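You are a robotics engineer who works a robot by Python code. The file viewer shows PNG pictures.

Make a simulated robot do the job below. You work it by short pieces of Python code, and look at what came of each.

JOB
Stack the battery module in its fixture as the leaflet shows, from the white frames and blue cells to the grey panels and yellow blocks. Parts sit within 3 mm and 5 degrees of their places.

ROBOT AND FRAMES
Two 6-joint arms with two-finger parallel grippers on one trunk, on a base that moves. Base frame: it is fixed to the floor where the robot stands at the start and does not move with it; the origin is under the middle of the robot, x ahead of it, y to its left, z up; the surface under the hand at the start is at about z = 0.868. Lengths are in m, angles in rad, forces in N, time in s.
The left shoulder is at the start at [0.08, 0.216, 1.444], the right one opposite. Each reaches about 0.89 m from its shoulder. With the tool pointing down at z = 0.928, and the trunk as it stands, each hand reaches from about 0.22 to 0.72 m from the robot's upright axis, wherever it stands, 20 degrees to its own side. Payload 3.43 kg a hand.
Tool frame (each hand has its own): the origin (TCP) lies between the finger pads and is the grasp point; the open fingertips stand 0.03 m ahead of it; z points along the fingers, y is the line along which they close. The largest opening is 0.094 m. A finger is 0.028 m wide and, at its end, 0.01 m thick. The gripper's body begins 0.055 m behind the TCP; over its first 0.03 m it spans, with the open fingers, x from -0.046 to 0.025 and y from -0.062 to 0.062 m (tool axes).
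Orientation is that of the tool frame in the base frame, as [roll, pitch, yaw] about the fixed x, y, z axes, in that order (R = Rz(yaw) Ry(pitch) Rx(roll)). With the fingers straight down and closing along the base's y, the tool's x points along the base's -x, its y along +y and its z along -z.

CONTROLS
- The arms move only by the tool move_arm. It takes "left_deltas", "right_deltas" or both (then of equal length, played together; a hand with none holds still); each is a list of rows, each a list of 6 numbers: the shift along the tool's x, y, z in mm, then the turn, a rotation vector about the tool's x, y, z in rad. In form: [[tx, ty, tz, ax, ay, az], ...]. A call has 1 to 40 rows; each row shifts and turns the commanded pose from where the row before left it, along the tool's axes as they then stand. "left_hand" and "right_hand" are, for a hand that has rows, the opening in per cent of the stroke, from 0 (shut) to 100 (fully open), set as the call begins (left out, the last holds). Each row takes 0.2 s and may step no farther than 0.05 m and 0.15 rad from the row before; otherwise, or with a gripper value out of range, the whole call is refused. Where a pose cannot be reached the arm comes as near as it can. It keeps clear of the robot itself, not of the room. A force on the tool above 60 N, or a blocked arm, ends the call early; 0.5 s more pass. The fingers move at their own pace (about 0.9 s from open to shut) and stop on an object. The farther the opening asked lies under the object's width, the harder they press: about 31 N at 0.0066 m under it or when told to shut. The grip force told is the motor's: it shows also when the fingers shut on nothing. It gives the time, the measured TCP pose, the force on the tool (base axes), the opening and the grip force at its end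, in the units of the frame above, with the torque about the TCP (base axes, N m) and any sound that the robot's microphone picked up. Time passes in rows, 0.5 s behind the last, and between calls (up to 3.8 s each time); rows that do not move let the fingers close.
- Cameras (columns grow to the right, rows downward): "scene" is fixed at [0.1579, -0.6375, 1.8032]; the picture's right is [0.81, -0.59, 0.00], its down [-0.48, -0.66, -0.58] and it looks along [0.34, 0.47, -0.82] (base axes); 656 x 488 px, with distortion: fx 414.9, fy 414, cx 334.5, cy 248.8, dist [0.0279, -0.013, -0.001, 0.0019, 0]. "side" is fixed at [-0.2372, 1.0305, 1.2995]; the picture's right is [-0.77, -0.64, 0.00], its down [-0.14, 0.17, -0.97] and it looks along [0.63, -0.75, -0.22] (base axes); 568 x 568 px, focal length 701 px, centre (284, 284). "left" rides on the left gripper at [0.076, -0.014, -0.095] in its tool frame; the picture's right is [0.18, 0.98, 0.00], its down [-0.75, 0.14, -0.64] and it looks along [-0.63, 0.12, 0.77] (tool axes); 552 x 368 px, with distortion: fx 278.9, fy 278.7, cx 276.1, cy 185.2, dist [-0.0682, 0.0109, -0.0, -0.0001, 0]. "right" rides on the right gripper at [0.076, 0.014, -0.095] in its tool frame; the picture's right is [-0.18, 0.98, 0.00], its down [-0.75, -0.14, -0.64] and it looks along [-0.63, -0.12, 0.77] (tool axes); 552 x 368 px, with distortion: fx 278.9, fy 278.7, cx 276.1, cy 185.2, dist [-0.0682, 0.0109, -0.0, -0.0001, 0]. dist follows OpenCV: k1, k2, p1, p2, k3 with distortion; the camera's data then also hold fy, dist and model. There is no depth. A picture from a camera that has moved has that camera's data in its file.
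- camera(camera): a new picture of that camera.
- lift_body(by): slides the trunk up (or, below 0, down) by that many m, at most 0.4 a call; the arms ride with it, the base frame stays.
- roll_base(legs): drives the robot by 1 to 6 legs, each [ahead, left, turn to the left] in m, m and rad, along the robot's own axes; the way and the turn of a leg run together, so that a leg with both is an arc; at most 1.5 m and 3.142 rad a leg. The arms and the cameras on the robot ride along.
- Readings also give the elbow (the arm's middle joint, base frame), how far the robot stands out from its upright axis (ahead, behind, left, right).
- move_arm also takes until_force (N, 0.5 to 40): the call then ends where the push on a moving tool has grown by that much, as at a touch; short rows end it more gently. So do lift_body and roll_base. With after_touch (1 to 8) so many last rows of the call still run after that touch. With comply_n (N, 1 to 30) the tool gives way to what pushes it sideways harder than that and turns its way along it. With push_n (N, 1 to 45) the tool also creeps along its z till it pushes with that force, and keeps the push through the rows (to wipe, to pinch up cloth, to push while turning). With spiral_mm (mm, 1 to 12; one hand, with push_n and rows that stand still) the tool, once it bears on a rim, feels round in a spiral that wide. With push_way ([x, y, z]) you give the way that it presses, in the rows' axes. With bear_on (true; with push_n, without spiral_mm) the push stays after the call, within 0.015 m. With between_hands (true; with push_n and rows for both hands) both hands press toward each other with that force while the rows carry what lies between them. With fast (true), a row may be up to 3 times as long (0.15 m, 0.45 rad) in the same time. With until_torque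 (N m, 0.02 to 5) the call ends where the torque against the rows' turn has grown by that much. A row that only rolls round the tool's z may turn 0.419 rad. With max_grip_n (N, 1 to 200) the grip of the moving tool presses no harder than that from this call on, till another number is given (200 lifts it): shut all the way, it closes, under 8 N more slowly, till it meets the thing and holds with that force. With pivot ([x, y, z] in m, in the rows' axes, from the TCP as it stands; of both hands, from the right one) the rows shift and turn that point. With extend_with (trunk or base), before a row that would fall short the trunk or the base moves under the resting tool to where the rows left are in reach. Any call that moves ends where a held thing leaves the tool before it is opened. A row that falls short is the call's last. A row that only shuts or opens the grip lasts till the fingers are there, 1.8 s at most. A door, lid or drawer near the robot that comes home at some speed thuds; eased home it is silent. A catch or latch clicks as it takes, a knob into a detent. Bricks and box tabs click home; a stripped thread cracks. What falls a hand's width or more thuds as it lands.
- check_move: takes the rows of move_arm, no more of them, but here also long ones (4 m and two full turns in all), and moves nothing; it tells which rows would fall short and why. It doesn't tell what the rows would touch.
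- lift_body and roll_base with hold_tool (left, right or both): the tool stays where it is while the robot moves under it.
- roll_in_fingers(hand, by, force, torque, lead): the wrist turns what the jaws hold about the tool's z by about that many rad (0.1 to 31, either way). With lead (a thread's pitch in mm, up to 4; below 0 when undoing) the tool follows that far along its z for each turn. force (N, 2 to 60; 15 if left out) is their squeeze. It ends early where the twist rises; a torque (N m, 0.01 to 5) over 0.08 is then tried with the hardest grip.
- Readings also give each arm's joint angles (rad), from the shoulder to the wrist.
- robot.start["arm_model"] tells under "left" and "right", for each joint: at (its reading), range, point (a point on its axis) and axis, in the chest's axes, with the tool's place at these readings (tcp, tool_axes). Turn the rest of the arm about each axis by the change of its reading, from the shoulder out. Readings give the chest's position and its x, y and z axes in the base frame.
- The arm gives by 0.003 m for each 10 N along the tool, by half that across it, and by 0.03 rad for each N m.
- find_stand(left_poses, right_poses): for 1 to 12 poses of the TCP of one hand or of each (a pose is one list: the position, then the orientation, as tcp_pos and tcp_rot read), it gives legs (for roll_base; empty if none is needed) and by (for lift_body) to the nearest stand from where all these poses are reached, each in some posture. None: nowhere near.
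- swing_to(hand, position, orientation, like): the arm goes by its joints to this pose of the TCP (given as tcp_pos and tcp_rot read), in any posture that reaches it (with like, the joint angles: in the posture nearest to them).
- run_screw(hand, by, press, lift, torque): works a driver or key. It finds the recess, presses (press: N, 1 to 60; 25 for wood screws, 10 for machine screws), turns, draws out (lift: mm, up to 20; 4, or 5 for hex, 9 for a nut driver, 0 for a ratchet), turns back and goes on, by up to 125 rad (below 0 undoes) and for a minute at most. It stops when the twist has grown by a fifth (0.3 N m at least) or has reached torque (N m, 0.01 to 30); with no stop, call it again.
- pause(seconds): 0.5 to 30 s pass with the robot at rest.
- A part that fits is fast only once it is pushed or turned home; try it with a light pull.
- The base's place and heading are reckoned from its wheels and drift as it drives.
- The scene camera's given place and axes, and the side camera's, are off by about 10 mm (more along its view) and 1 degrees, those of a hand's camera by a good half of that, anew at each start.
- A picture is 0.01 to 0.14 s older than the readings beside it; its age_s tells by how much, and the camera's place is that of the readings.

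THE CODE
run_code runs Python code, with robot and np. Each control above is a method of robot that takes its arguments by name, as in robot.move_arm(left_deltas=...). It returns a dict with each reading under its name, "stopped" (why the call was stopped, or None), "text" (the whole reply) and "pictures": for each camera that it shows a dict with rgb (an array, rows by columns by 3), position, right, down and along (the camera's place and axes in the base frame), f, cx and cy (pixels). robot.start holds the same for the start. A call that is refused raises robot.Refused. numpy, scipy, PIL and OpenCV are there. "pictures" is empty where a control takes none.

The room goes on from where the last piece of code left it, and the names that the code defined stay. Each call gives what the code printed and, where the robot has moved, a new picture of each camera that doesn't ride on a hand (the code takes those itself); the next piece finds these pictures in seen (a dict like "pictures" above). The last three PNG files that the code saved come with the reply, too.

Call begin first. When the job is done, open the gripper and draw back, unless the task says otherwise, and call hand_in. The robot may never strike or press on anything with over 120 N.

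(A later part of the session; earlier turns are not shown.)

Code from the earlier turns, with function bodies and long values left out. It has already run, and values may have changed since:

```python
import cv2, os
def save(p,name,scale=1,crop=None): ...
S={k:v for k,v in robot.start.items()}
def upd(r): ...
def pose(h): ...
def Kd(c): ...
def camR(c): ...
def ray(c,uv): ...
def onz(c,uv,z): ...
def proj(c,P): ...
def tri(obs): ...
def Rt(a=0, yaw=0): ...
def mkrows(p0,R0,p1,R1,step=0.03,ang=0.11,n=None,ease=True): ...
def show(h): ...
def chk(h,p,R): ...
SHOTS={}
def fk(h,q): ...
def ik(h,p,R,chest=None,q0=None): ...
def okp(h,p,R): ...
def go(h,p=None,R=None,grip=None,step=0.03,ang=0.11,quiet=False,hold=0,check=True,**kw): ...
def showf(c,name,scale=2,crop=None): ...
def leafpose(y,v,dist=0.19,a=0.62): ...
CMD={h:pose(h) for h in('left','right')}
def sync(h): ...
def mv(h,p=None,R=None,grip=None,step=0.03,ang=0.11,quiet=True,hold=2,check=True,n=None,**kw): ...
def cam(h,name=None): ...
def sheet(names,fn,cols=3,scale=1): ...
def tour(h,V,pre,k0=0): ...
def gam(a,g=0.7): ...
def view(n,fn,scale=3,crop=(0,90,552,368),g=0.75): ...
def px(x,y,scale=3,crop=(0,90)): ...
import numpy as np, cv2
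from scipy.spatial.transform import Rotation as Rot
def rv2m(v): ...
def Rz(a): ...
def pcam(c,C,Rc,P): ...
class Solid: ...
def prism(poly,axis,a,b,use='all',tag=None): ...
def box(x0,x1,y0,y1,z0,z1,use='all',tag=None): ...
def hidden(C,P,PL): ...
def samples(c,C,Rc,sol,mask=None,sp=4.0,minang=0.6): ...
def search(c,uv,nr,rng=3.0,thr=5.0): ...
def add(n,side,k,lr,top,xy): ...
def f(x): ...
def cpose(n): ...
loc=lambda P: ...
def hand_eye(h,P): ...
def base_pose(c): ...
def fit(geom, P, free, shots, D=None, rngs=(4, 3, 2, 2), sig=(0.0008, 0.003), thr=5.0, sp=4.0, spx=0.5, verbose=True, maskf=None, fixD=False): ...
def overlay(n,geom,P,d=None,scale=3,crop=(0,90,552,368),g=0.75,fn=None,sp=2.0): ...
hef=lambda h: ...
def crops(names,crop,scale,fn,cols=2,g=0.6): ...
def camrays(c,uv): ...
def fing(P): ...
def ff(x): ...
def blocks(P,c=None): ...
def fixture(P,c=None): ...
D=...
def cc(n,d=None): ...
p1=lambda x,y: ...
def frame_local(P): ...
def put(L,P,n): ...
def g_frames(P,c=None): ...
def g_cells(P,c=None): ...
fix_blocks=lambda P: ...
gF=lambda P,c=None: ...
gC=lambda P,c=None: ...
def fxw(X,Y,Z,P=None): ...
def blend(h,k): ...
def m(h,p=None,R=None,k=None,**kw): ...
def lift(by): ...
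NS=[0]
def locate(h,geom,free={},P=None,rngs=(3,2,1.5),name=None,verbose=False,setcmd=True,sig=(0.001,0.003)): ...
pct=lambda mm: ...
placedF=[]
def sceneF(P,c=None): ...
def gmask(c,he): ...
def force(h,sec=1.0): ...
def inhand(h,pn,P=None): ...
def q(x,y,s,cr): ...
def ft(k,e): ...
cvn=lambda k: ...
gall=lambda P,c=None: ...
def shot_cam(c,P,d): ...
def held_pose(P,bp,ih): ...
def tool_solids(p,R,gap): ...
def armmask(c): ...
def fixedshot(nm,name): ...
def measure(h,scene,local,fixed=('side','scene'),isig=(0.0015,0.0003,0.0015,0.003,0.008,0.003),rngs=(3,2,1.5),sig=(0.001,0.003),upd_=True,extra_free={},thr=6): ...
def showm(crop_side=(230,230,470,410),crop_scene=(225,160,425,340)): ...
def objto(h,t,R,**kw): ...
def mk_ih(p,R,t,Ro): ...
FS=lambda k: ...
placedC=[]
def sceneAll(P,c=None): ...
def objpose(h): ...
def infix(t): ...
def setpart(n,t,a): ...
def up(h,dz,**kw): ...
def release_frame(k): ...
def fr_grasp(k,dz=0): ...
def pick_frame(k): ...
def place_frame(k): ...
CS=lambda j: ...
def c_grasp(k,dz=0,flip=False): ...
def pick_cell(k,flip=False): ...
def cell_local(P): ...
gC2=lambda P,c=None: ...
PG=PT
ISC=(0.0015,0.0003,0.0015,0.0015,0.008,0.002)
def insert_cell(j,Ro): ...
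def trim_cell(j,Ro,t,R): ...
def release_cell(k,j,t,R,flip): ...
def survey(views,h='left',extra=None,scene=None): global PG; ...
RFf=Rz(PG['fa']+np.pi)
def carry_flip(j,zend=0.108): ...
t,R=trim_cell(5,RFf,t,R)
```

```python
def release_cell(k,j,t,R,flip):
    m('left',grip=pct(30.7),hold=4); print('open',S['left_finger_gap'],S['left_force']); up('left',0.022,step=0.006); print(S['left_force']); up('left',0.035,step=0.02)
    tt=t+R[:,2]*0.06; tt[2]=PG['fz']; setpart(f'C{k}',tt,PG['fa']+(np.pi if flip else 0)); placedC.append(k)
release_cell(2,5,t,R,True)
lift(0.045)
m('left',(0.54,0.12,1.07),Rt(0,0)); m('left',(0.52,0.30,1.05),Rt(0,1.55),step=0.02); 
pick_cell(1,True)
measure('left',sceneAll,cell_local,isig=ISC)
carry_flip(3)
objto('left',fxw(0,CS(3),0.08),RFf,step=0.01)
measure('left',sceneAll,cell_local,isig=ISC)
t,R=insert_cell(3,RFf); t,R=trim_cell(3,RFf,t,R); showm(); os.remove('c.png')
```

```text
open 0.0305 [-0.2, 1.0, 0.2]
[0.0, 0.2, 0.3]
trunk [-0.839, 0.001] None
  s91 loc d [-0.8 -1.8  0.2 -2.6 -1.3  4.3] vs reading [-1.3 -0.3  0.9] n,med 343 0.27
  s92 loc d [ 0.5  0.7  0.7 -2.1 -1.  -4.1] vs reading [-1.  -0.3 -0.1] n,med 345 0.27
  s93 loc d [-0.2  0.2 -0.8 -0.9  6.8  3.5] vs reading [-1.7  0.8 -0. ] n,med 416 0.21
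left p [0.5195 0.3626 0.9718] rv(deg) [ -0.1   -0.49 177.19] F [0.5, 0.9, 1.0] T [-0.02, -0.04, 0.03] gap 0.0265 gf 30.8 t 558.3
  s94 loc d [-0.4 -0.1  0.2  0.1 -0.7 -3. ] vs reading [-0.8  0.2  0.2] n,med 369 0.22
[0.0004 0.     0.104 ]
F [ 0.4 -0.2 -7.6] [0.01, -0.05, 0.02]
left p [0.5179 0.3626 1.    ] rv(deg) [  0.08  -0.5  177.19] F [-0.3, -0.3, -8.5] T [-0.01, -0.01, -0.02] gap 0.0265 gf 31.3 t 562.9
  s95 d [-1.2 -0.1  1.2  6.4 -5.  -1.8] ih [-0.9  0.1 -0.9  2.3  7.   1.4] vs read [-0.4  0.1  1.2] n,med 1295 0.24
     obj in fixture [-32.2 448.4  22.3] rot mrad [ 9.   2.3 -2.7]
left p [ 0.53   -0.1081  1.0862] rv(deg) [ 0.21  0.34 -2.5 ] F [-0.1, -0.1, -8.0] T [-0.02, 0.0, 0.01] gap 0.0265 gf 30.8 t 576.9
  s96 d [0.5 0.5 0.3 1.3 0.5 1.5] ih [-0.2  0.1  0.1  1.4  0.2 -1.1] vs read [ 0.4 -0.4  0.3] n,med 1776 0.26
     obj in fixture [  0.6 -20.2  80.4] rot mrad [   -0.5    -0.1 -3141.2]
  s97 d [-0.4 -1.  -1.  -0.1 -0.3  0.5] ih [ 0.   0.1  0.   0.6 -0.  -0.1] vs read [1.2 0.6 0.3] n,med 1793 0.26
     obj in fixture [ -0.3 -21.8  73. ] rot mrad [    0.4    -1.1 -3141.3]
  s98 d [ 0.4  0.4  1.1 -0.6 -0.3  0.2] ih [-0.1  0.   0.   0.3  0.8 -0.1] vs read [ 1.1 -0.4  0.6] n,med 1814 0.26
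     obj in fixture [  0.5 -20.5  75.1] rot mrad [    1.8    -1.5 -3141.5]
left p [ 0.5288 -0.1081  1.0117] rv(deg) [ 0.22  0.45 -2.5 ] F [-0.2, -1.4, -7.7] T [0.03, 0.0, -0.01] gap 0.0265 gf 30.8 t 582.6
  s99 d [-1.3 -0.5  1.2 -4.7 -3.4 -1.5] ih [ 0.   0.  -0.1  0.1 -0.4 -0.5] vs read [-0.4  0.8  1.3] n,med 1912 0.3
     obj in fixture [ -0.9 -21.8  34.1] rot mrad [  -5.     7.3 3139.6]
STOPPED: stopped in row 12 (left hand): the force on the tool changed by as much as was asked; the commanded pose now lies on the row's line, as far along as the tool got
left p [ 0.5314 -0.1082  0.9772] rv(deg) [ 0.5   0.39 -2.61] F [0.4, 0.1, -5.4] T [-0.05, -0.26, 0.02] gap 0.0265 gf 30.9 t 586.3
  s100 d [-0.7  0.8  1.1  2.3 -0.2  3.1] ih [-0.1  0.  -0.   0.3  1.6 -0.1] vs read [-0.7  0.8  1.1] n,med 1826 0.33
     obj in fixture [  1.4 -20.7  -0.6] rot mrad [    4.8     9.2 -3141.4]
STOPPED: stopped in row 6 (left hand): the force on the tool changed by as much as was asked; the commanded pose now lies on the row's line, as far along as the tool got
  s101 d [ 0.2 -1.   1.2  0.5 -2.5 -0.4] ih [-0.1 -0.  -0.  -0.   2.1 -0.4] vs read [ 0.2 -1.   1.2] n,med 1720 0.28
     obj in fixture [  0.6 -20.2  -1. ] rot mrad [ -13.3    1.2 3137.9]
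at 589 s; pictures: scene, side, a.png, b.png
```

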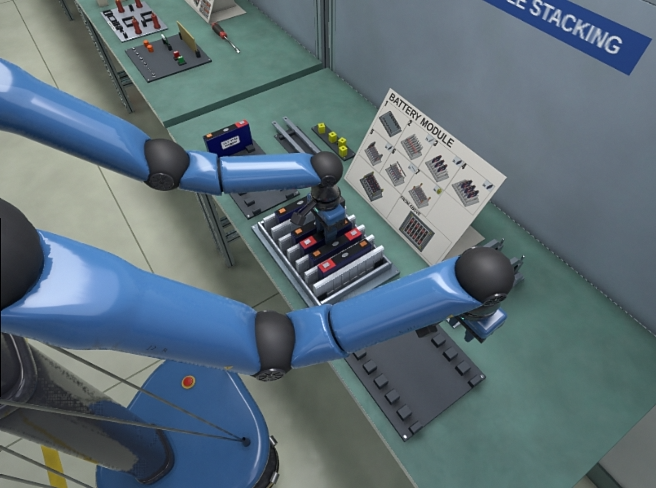

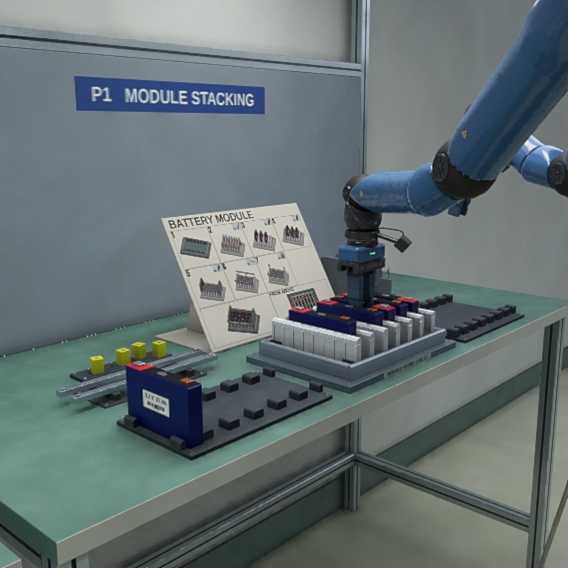

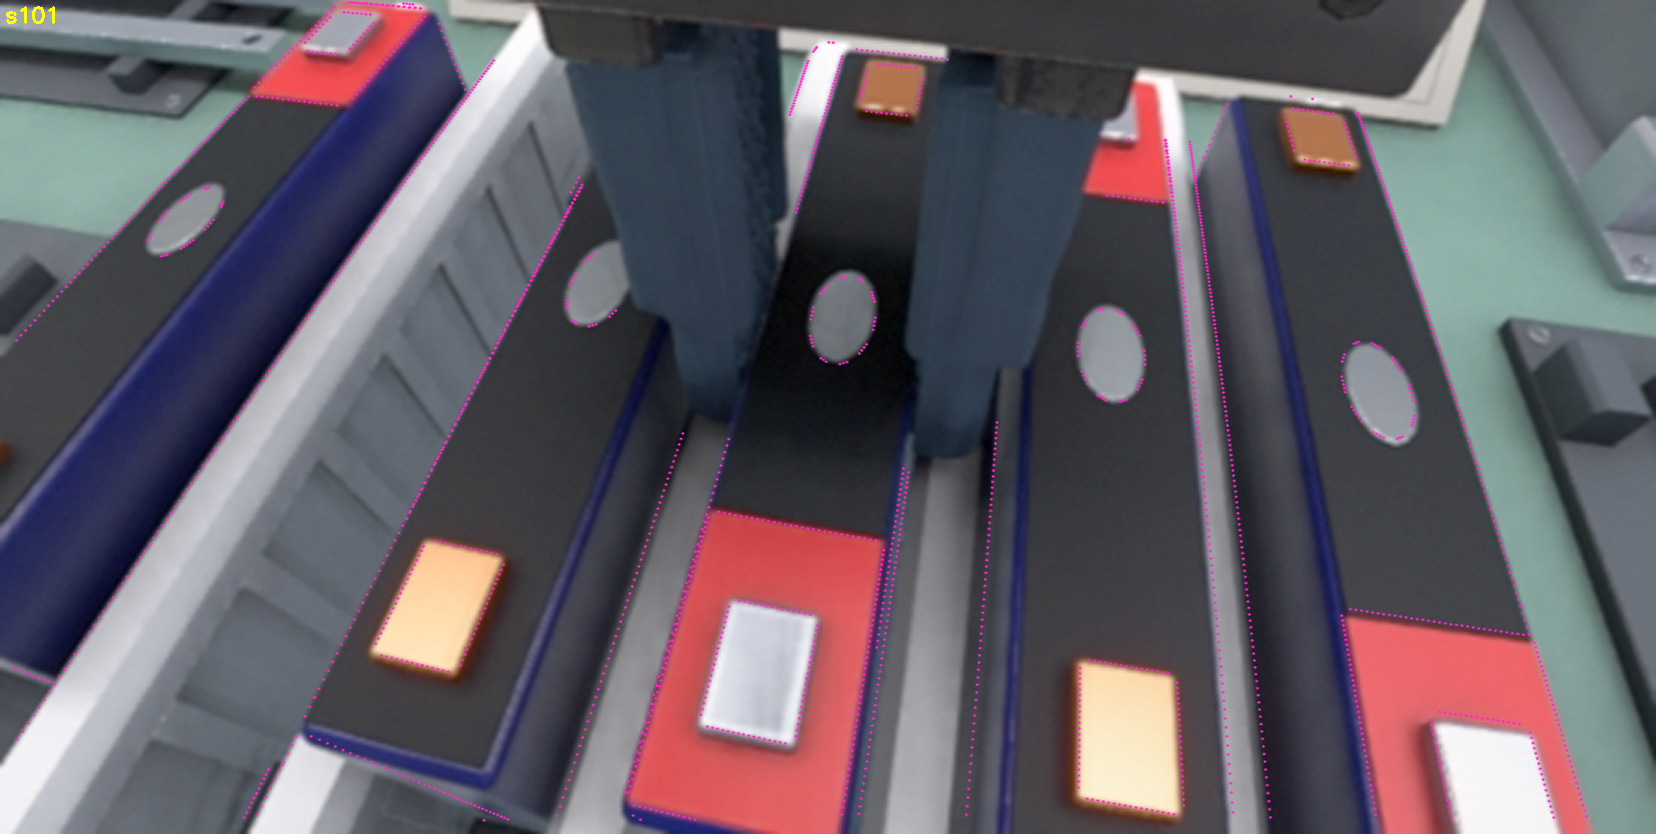

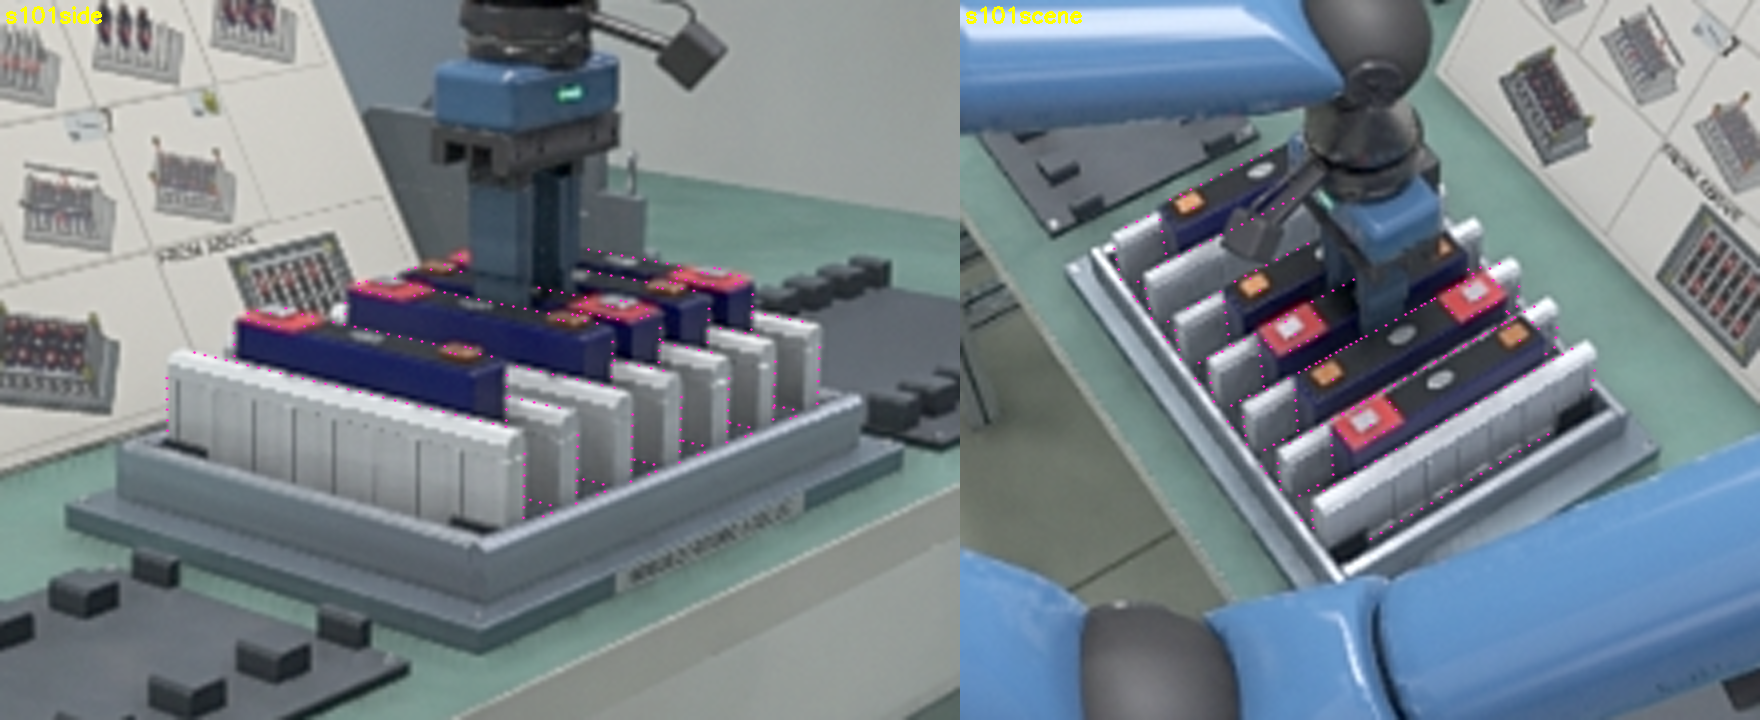

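```python
release_cell(1,3,t,R,True)
m('left',(0.54,0.12,1.07),Rt(0,0)); m('left',(0.52,0.34,1.05),Rt(0,1.55),step=0.02); 
pick_cell(0,True)
measure('left',sceneAll,cell_local,isig=ISC)
carry_flip(1)
objto('left',fxw(0,CS(1),0.08),RFf,step=0.01)
measure('left',sceneAll,cell_local,isig=ISC)
t,R=insert_cell(1,RFf); t,R=trim_cell(1,RFf,t,R); showm(); os.remove('c.png')
```

```text
open 0.0303 [-0.2, 0.3, 0.3]
[0.3, 0.0, 0.5]
  s102 loc d [-0.4 -0.2  1.1 -1.6 -2.5  4.4] vs reading [-0.6 -1.1  1.1] n,med 213 0.26
  s103 loc d [ 0.3 -0.1  0.4 -2.9 -0.2  4.7] vs reading [-1.2  0.4  1. ] n,med 221 0.25
  s104 loc d [-0.9 -1.5  0.4 -1.9 -1.5 -2.8] vs reading [-1.2 -0.7  1.1] n,med 263 0.24
left p [0.5226 0.4145 0.9707] rv(deg) [  0.42  -0.77 177.19] F [-0.8, -0.9, -0.6] T [-0.02, -0.11, -0.01] gap 0.0262 gf 30.9 t 610.0
  s105 loc d [ 0.3  0.1  0.3 -1.8 -2.6 -2.3] vs reading [-1.   0.2  1.4] n,med 204 0.26
[-0.0005  0.      0.1041]
F [ 0.6 -0.3 -8.3] [0.03, 0.0, -0.03]
left p [0.5228 0.4166 0.9977] rv(deg) [  0.42  -0.77 177.19] F [0.0, 0.1, -8.6] T [0.0, -0.04, -0.02] gap 0.0262 gf 30.7 t 614.6
  s106 d [ 2.2  1.5 -1.9 -0.7 -1.  -4.5] ih [-0.3  0.2  0.   3.   2.7  0.1] vs read [ 1.  -0.4  0.5] n,med 1078 0.21
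     obj in fixture [-28.8 501.2  20.1] rot mrad [ 0.7  1.7 -3.4]
left p [ 0.5331 -0.0259  1.0851] rv(deg) [-0.03  0.29 -2.67] F [-0.2, 0.1, -7.8] T [0.01, 0.0, 0.01] gap 0.0262 gf 30.5 t 628.1
  s107 d [-1.3 -0.3  0.4  2.8 -0.8  3.7] ih [-0.6  0.2  0.3  1.8  5.1 -2.3] vs read [0.4 0.5 0.2] n,med 1754 0.27
     obj in fixture [-0.6 62.  80.6] rot mrad [    9.      1.7 -3140.1]
  s108 d [ 0.8 -0.2 -0.1  6.8  2.1  1.1] ih [-0.1 -0.   0.1 -0.2  1.6 -0.3] vs read [-0.2 -0.2  0.9] n,med 1751 0.26
     obj in fixture [ 0.7 62.8 73.9] rot mrad [   -1.1    10.8 -3140.7]
left p [ 0.5324 -0.0231  1.0095] rv(deg) [ 0.23  0.85 -2.61] F [-0.3, -0.9, -8.0] T [-0.11, -0.02, -0.04] gap 0.0262 gf 31.0 t 633.7
  s109 d [-0.7 -0.2  0.1  3.9 -1.8 -2.3] ih [ 0.1  0.   0.   0.1 -0.5 -0.6] vs read [-0.3 -0.8  1.3] n,med 1844 0.28
     obj in fixture [-0.6 62.5 33.1] rot mrad [  -1.8   -6.  3138.7]
STOPPED: stopped in row 12 (left hand): the force on the tool changed by as much as was asked; the commanded pose now lies on the row's line, as far along as the tool got
left p [ 0.5338 -0.0242  0.9769] rv(deg) [-0.03  0.06 -2.55] F [1.0, -0.3, -5.1] T [-0.18, -0.21, 0.03] gap 0.0262 gf 30.9 t 637.4
  s110 d [-0.7  1.3  0.4 -4.4  5.8  0.4] ih [-0.4 -0.  -0.2 -0.   4.   0.5] vs read [-0.7  1.3  0.4] n,med 1691 0.3
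     obj in fixture [ 1.1 62.1 -0.6] rot mrad [ -14.2   15.8 3138.1]
at 637 s; pictures: scene, side, a.png, b.png
```

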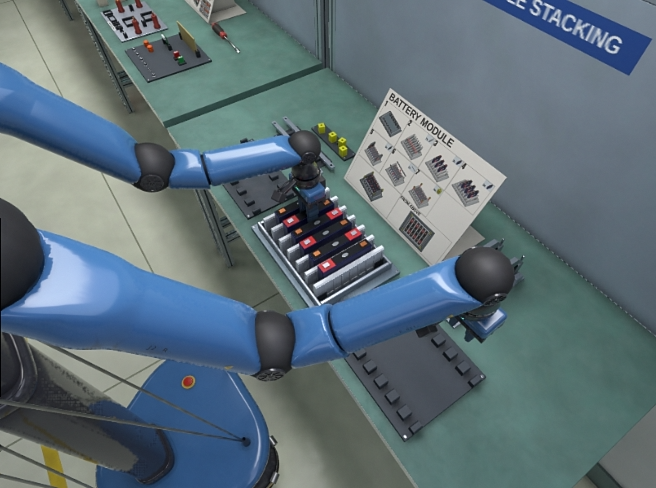

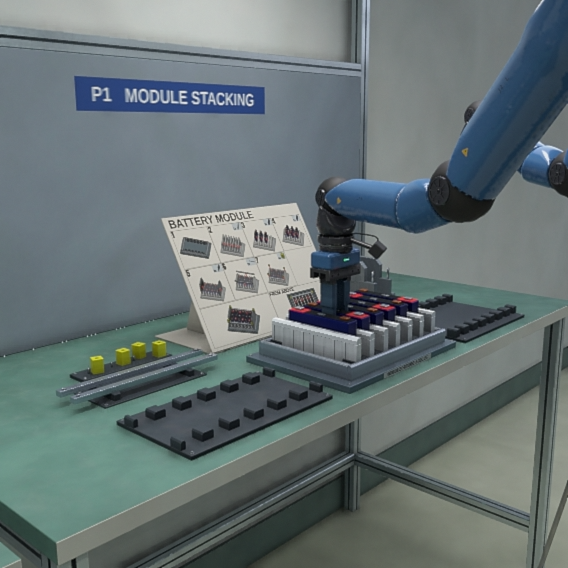

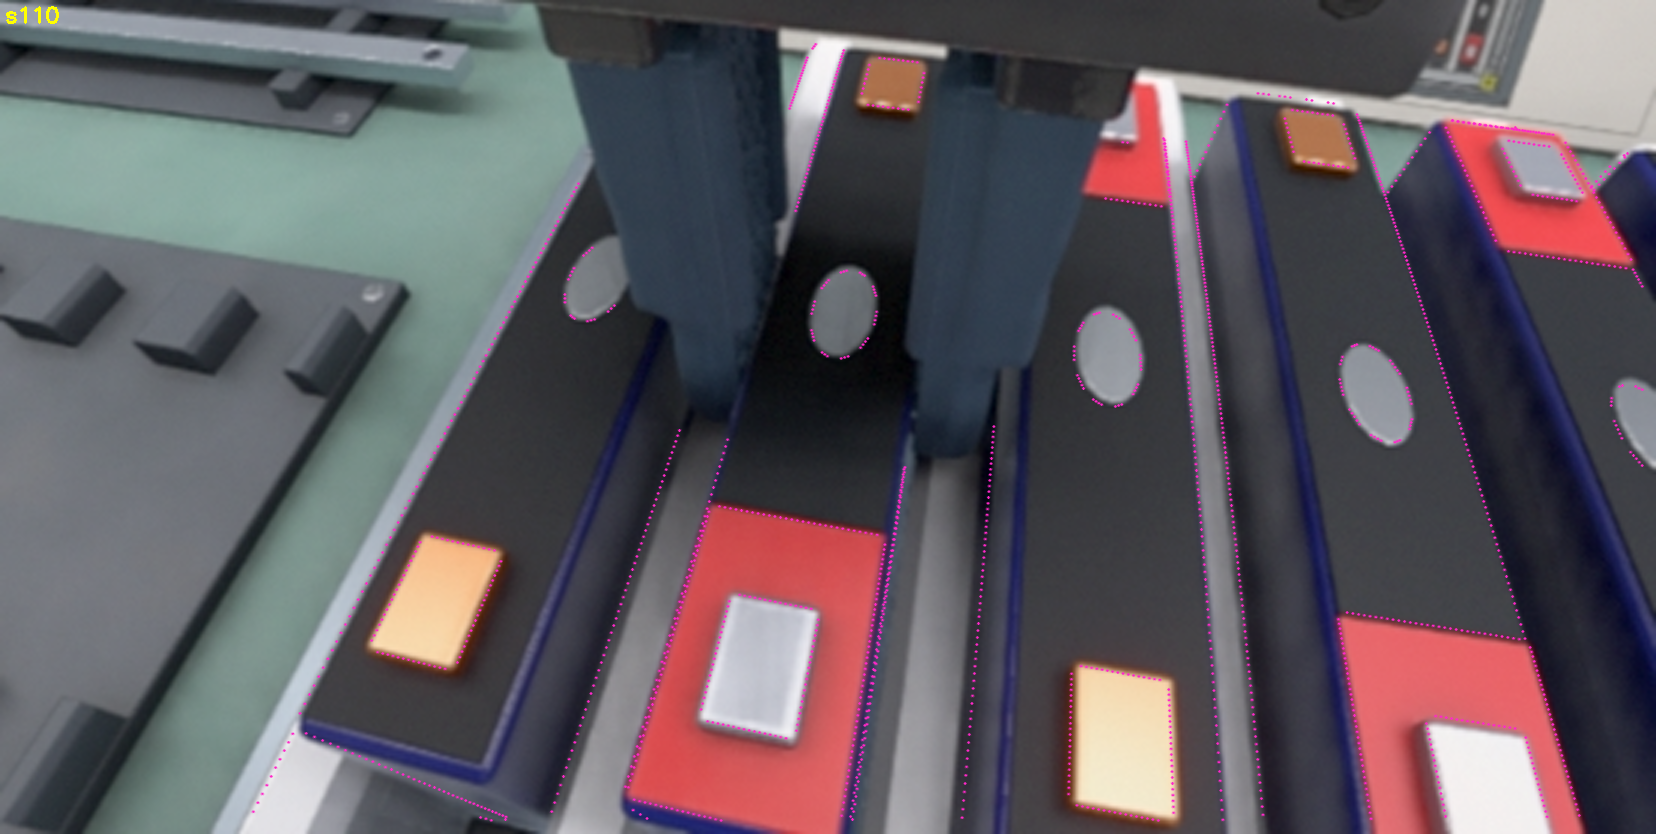

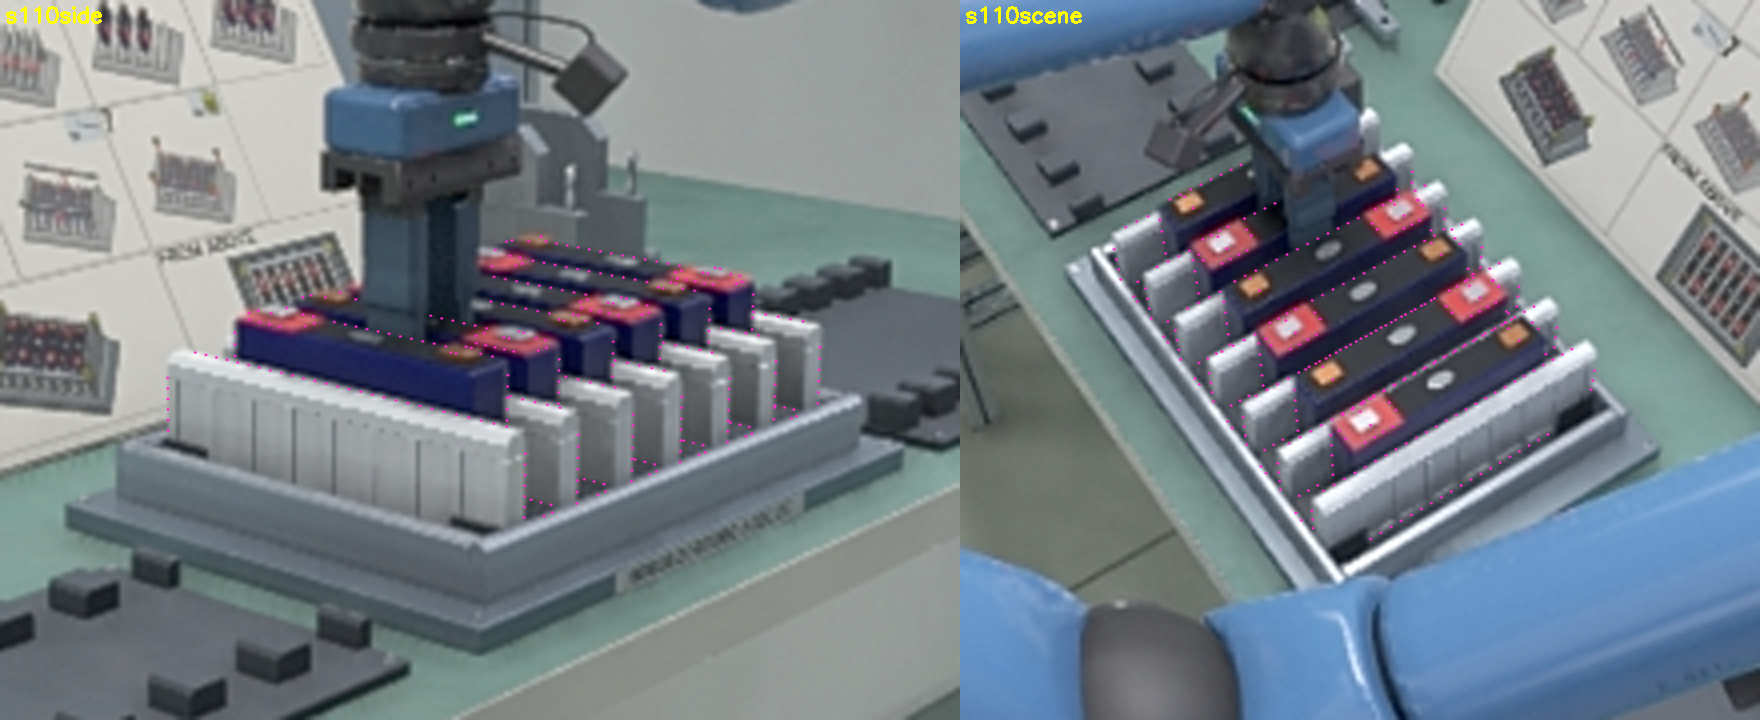

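```python
release_cell(0,1,t,R,True)
ns=survey([((0.50,0.03,1.07),0,0),((0.45,-0.08,1.06),0.05,0),((0.50,-0.18,1.06),0,0),((0.56,-0.08,1.07),0.1,0)])
m('left',(0.53,0.06,1.03),Rt(0,-0.044))
ne=[]
for p,a,yw in[((0.56,0.078,1.0),0,-0.044),((0.44,0.085,1.0),0.05,-0.044)]:
    m('left',p,Rt(a,yw)); _,n=locate('left',sceneAll); ne.append(n)
gFx=lambda P,c=None:[s for s in sceneAll(P) if s.tag in('frame','cell','red','term','vent')]+fixture(P)
view(ne[0],'a.png',4,(130,90,480,368),0.6); view(ne[1],'b.png',4,(130,90,480,368),0.6); overlay(ne[0],gFx,PG,D[ne[0]],4,(130,90,480,368),0.6,fn='c.png')
```

```text
open 0.0305 [0.2, 0.2, 0.3]
[0.0, 0.0, 0.5]
F0 124.6 [-0.3 -0.2  0.4] -0.17
F1 83.0 [0.8 0.1 0.5] 0.01
F2 41.5 [ 0.2  0.1 -1.4] -0.4
F3 0.0 [0.7 0.3 0.4] -0.21
F4 -41.5 [-0.3  0.6 -3.1] 0.01
F5 -83.0 [0.2 0.1 0.5] 0.08
F6 -124.6 [ 0.2 -0.1 -0.7] 0.04
C5 -62.3 [ 0.  -0.7  0.3] 0.06
C4 20.8 [-0.7  0.   0.1] -0.07
C3 103.8 [-0.5  0.5  0.1] -0.2
C2 -103.8 [-0.4 -0.3  0.6] 180.25
C1 -20.8 [-1.   0.8  0.7] 179.86
C0 62.3 [-0.7  0.4  0.4] 179.97
  s115 loc d [-1.1  1.3 -0.  -4.2 -1.1 -4.3] vs reading [1.4 2.5 0.6] n,med 176 0.39
  s116 loc d [ 1.4 -1.  -0.4  4.9  0.5  4.1] vs reading [ 0.   0.  -0.9] n,med 219 0.33
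at 654 s; pictures: scene, side, a.png, b.png, c.png
```

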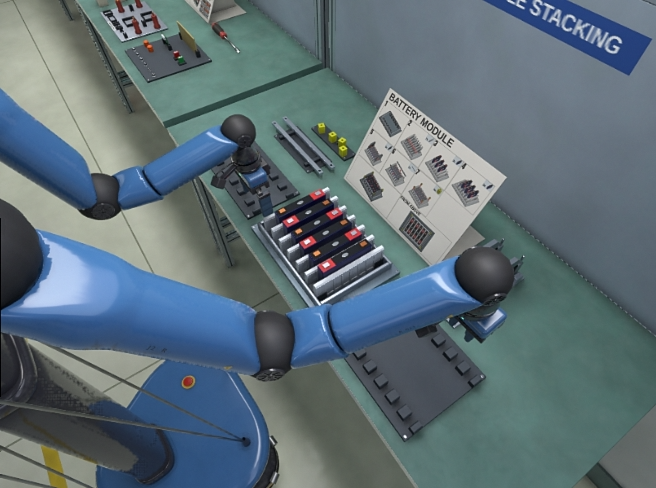

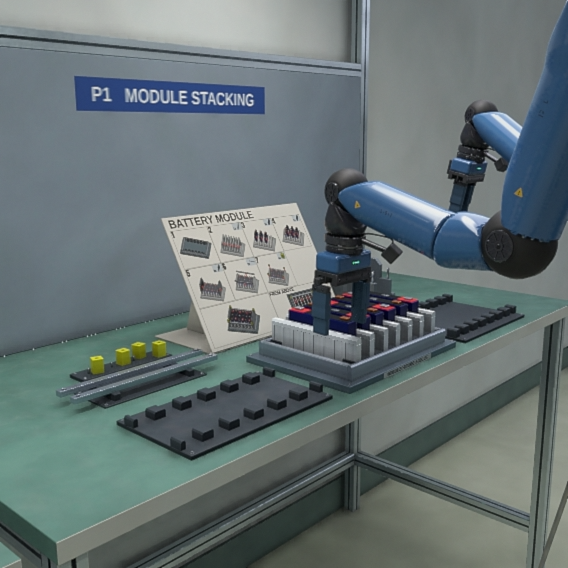

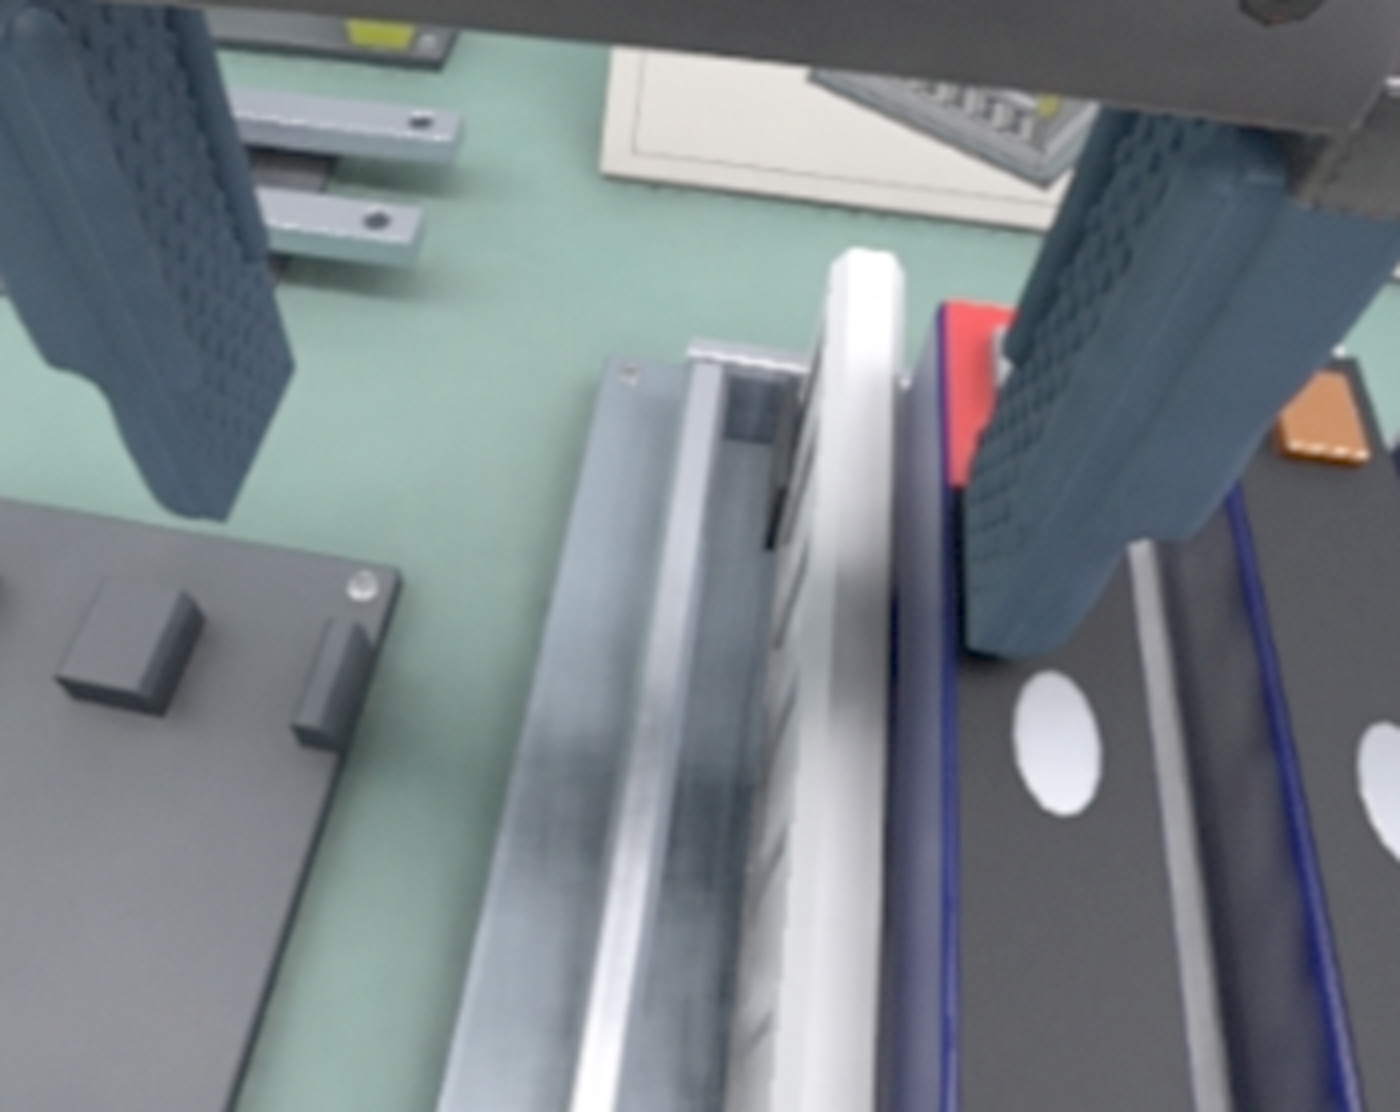

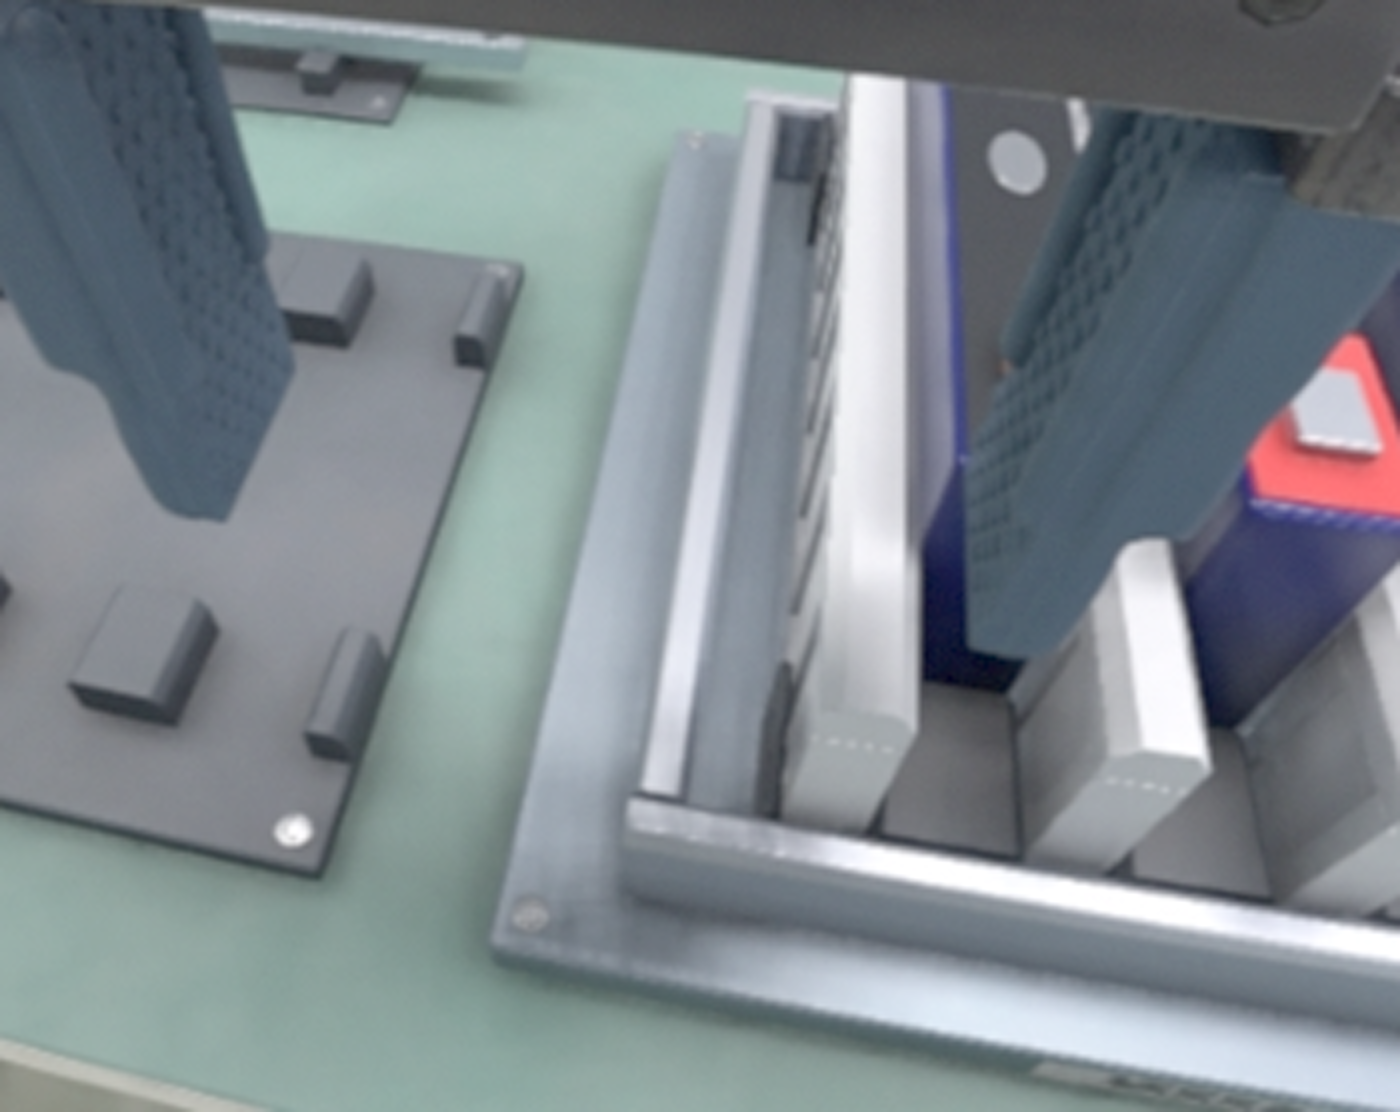

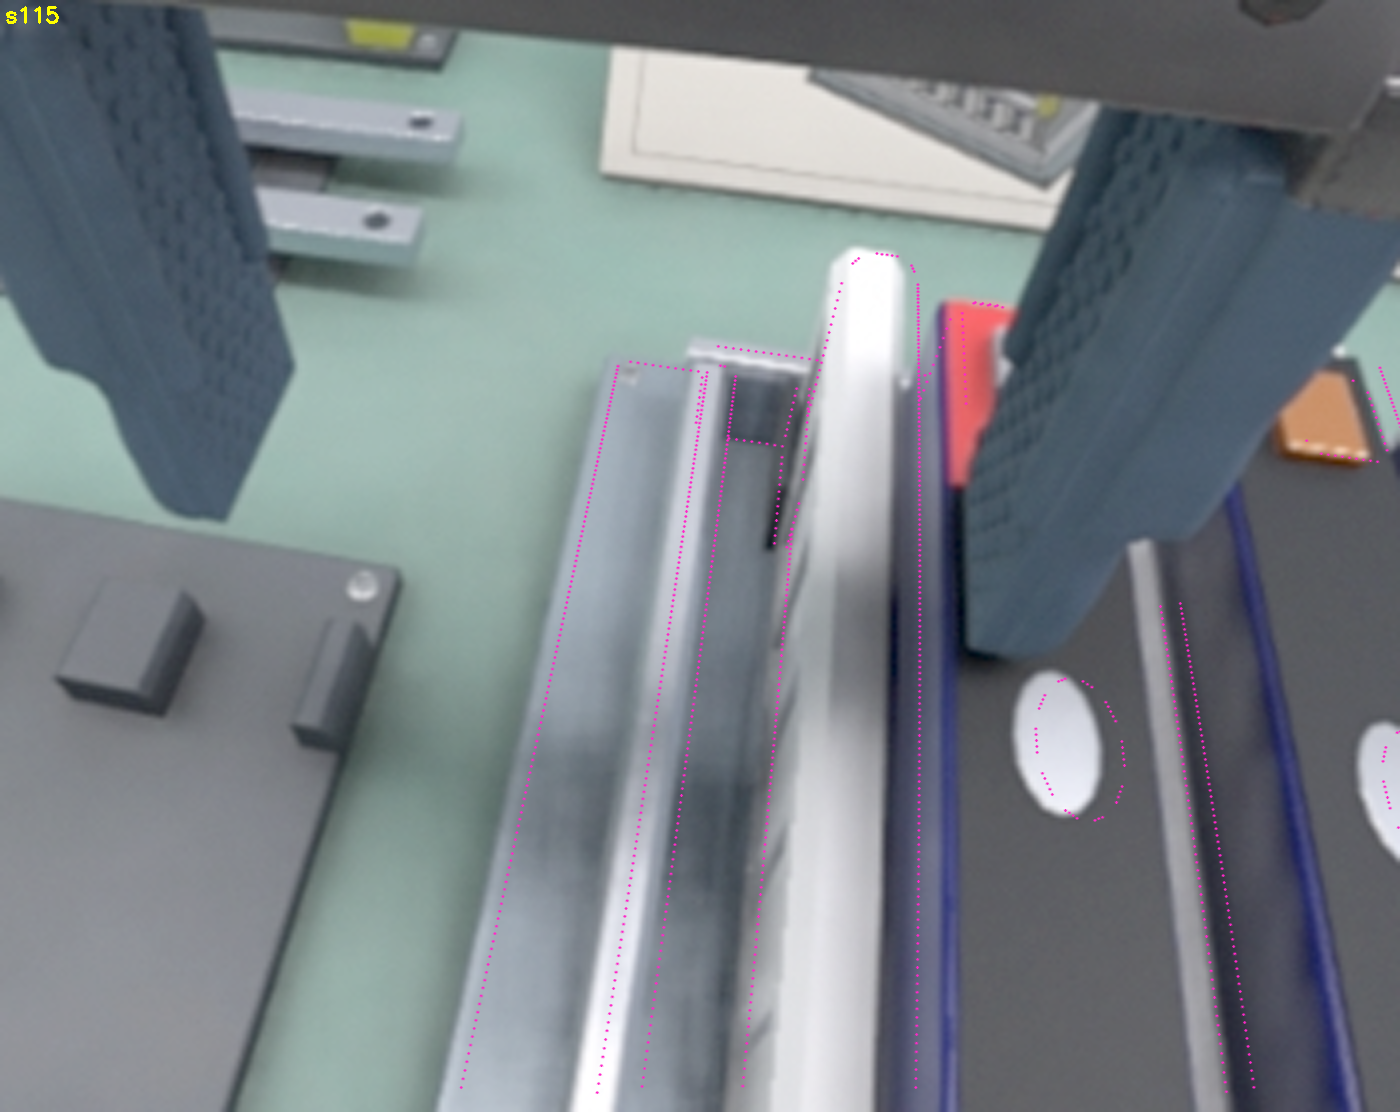

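```python
for k in range(7): PG[f'F{k}z']=PG['fz']
for k in range(6): PG[f'C{k}z']=PG['fz']
PG['F2a']=PG['fa']; PG['F3a']=PG['fa']
def score(n,geom,P,d):
    c=SHOTS[n]; C,Rc=shot_cam(c,P,d); m_=gmask(c,hand_eye(c['name'],P))
    A,B,T,uv,nr,SI=samples(c,C,Rc,geom(P,c),m_,4); dd,g,ok=search(c,uv,nr,1.5,5)
    return float((ok*np.minimum(g/20,1)*np.exp(-0.5*(dd/0.5)**2)).sum())
def loc_shot(n,geom,sig=(0.001,0.003)):
    c=SHOTS[n]; bp=base_pose(c); dr=np.r_[c['tcp']-bp[0],Rot.from_matrix(c['R']@bp[1].T).as_rotvec()]; best=None
    for d0,rngs in((np.zeros(6),(3,2,1.5)),(dr,(3,2,1.5)),(dr/2,(6,4,3,2,1.5))):
        _,DD=fit(geom,PG,{},[n],{n:d0},rngs=rngs,sig=sig,verbose=False); s=score(n,geom,PG,DD[n])
        if best is None or s>best[0]+0.5: best=(s,DD[n],fit.last)
    D[n]=best[1]; fit.last=best[2]; return best
def locate(h,geom,setcmd=True,sig=(0.001,0.003),name=None):
    NS[0]+=1; n=name or f's{NS[0]}'; c=cam(h,n); c['bp']=CMD[h]
    s,d,_=loc_shot(n,geom,sig); c['est']=(CMD[h][0]+d[:3],rv2m(d[3:])@CMD[h][1])
    print(f'  {n} loc d',(d*1000).round(1),'vs reading',((c['est'][0]-c['tcp'])*1000).round(1),'n,med,score',fit.last[0],round(float(fit.last[1]),2),round(s))
    if setcmd: CMD[h]=c['est']
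    return PG,n
for n in ne: print(loc_shot(n,sceneAll))
sync('left'); up('left',0.04)
nB=[]
for p,a,yw in[((0.60,0.20,1.04),0.2,0),((0.66,0.22,0.98),0.35,0),((0.66,0.38,0.98),0.35,0),((0.72,0.28,0.99),0.6,0),((0.60,0.30,1.06),0.2,0)]:
    m('left',p,Rt(a,yw)); NS[0]+=1; n=f's{NS[0]}'; cam('left',n); nB.append(n)
m('left',(0.55,0.33,1.12),Rt(0.2,0))
nP=[]
for p,a,yw in[((0.60,-0.42,1.14),0.2,0),((0.66,-0.41,1.16),0.25,0),((0.66,-0.52,1.12),0.35,0.3),((0.60,-0.48,1.02),0.35,0.2),((0.60,-0.33,1.10),0.3,-0.1)]:
    m('right',p,Rt(a,yw)); NS[0]+=1; n=f's{NS[0]}'; cam('right',n); nP.append(n)
sheet(nB,'a.png',3); sheet(nP,'b.png',3); overlay(ne[0],gFx,PG,D[ne[0]],4,(130,90,480,368),0.6,fn='c.png')
```

```text
(237.3696254055863, array([-0.0018, -0.0017,  0.0001, -0.0016,  0.0016,  0.0003]), (357, np.float64(0.21503336379556465)))
(131.38587381241868, array([ 0.0014, -0.0009, -0.0008,  0.0047, -0.0016,  0.0042]), (228, np.float64(0.3637278438024681)))
Traceback (most recent call last):
  File "code45", line 25, in <module>
    m('left',p,Rt(a,yw)); NS[0]+=1; n=f's{NS[0]}'; cam('left',n); nB.append(n)
    ~^^^^^^^^^^^^^^^^^^^
  File "code23", line 6, in m
    p0,R0=CMD[h]; r=mv(h,p,R,**kw); p1,R1=CMD[h]
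                    ~~^^^^^^^^^^^^
  File "code12", line 11, in mv
    if 'every row is in reach' not in t: raise RuntimeError(t)
                                         ^^^^^^^^^^^^^^^^^^^^^
RuntimeError: left hand would fall short: row 6, 7, 8 (row 6: the arm is stretched; short by 0.021 m and 0.0 rad; the last pose is in reach with the trunk moved by -0.05 m; with extend_with the robot looks for a place from which the rows are in reach)
at 659 s; pictures: scene, side
```

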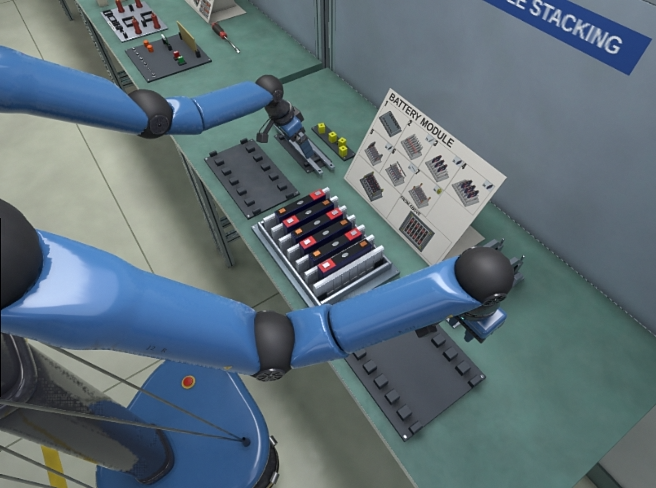

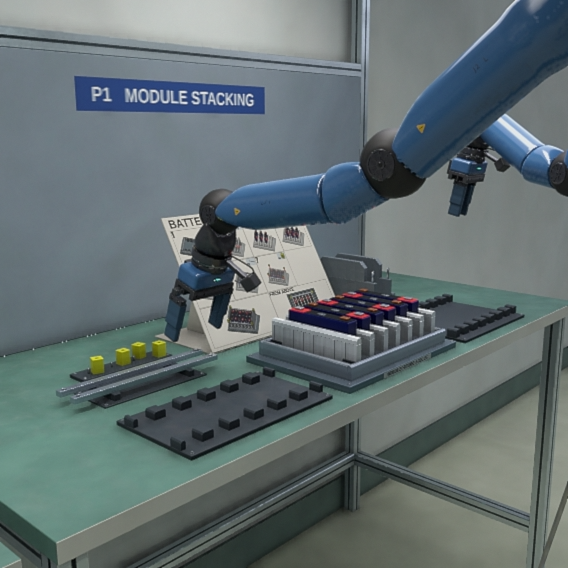

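```python
def shots(h,V):
    L=[]
    for p,a,yw in V:
        try: m(h,p,Rt(a,yw))
        except RuntimeError as e: print('skip',p,str(e)[:90]); continue
        NS[0]+=1; n=f's{NS[0]}'; cam(h,n); L.append(n)
    return L
nB+=shots('left',[((0.63,0.37,1.0),0.35,0),((0.70,0.28,1.02),0.6,0),((0.60,0.30,1.06),0.2,0)])
m('left',(0.55,0.33,1.12),Rt(0.2,0))
nP=shots('right',[((0.60,-0.42,1.14),0.2,0),((0.66,-0.41,1.16),0.25,0),((0.62,-0.54,1.12),0.35,0.3),((0.58,-0.48,1.02),0.35,0.2),((0.58,-0.40,1.04),0.35,0),((0.60,-0.33,1.10),0.3,-0.1)])
sheet(nB,'a.png',3); sheet(nP,'b.png',3); overlay(ne[0],gFx,PG,D[ne[0]],4,(130,90,480,368),0.6,fn='c.png')
```

```text
at 676 s; pictures: scene, side, a.png, b.png, c.png
```

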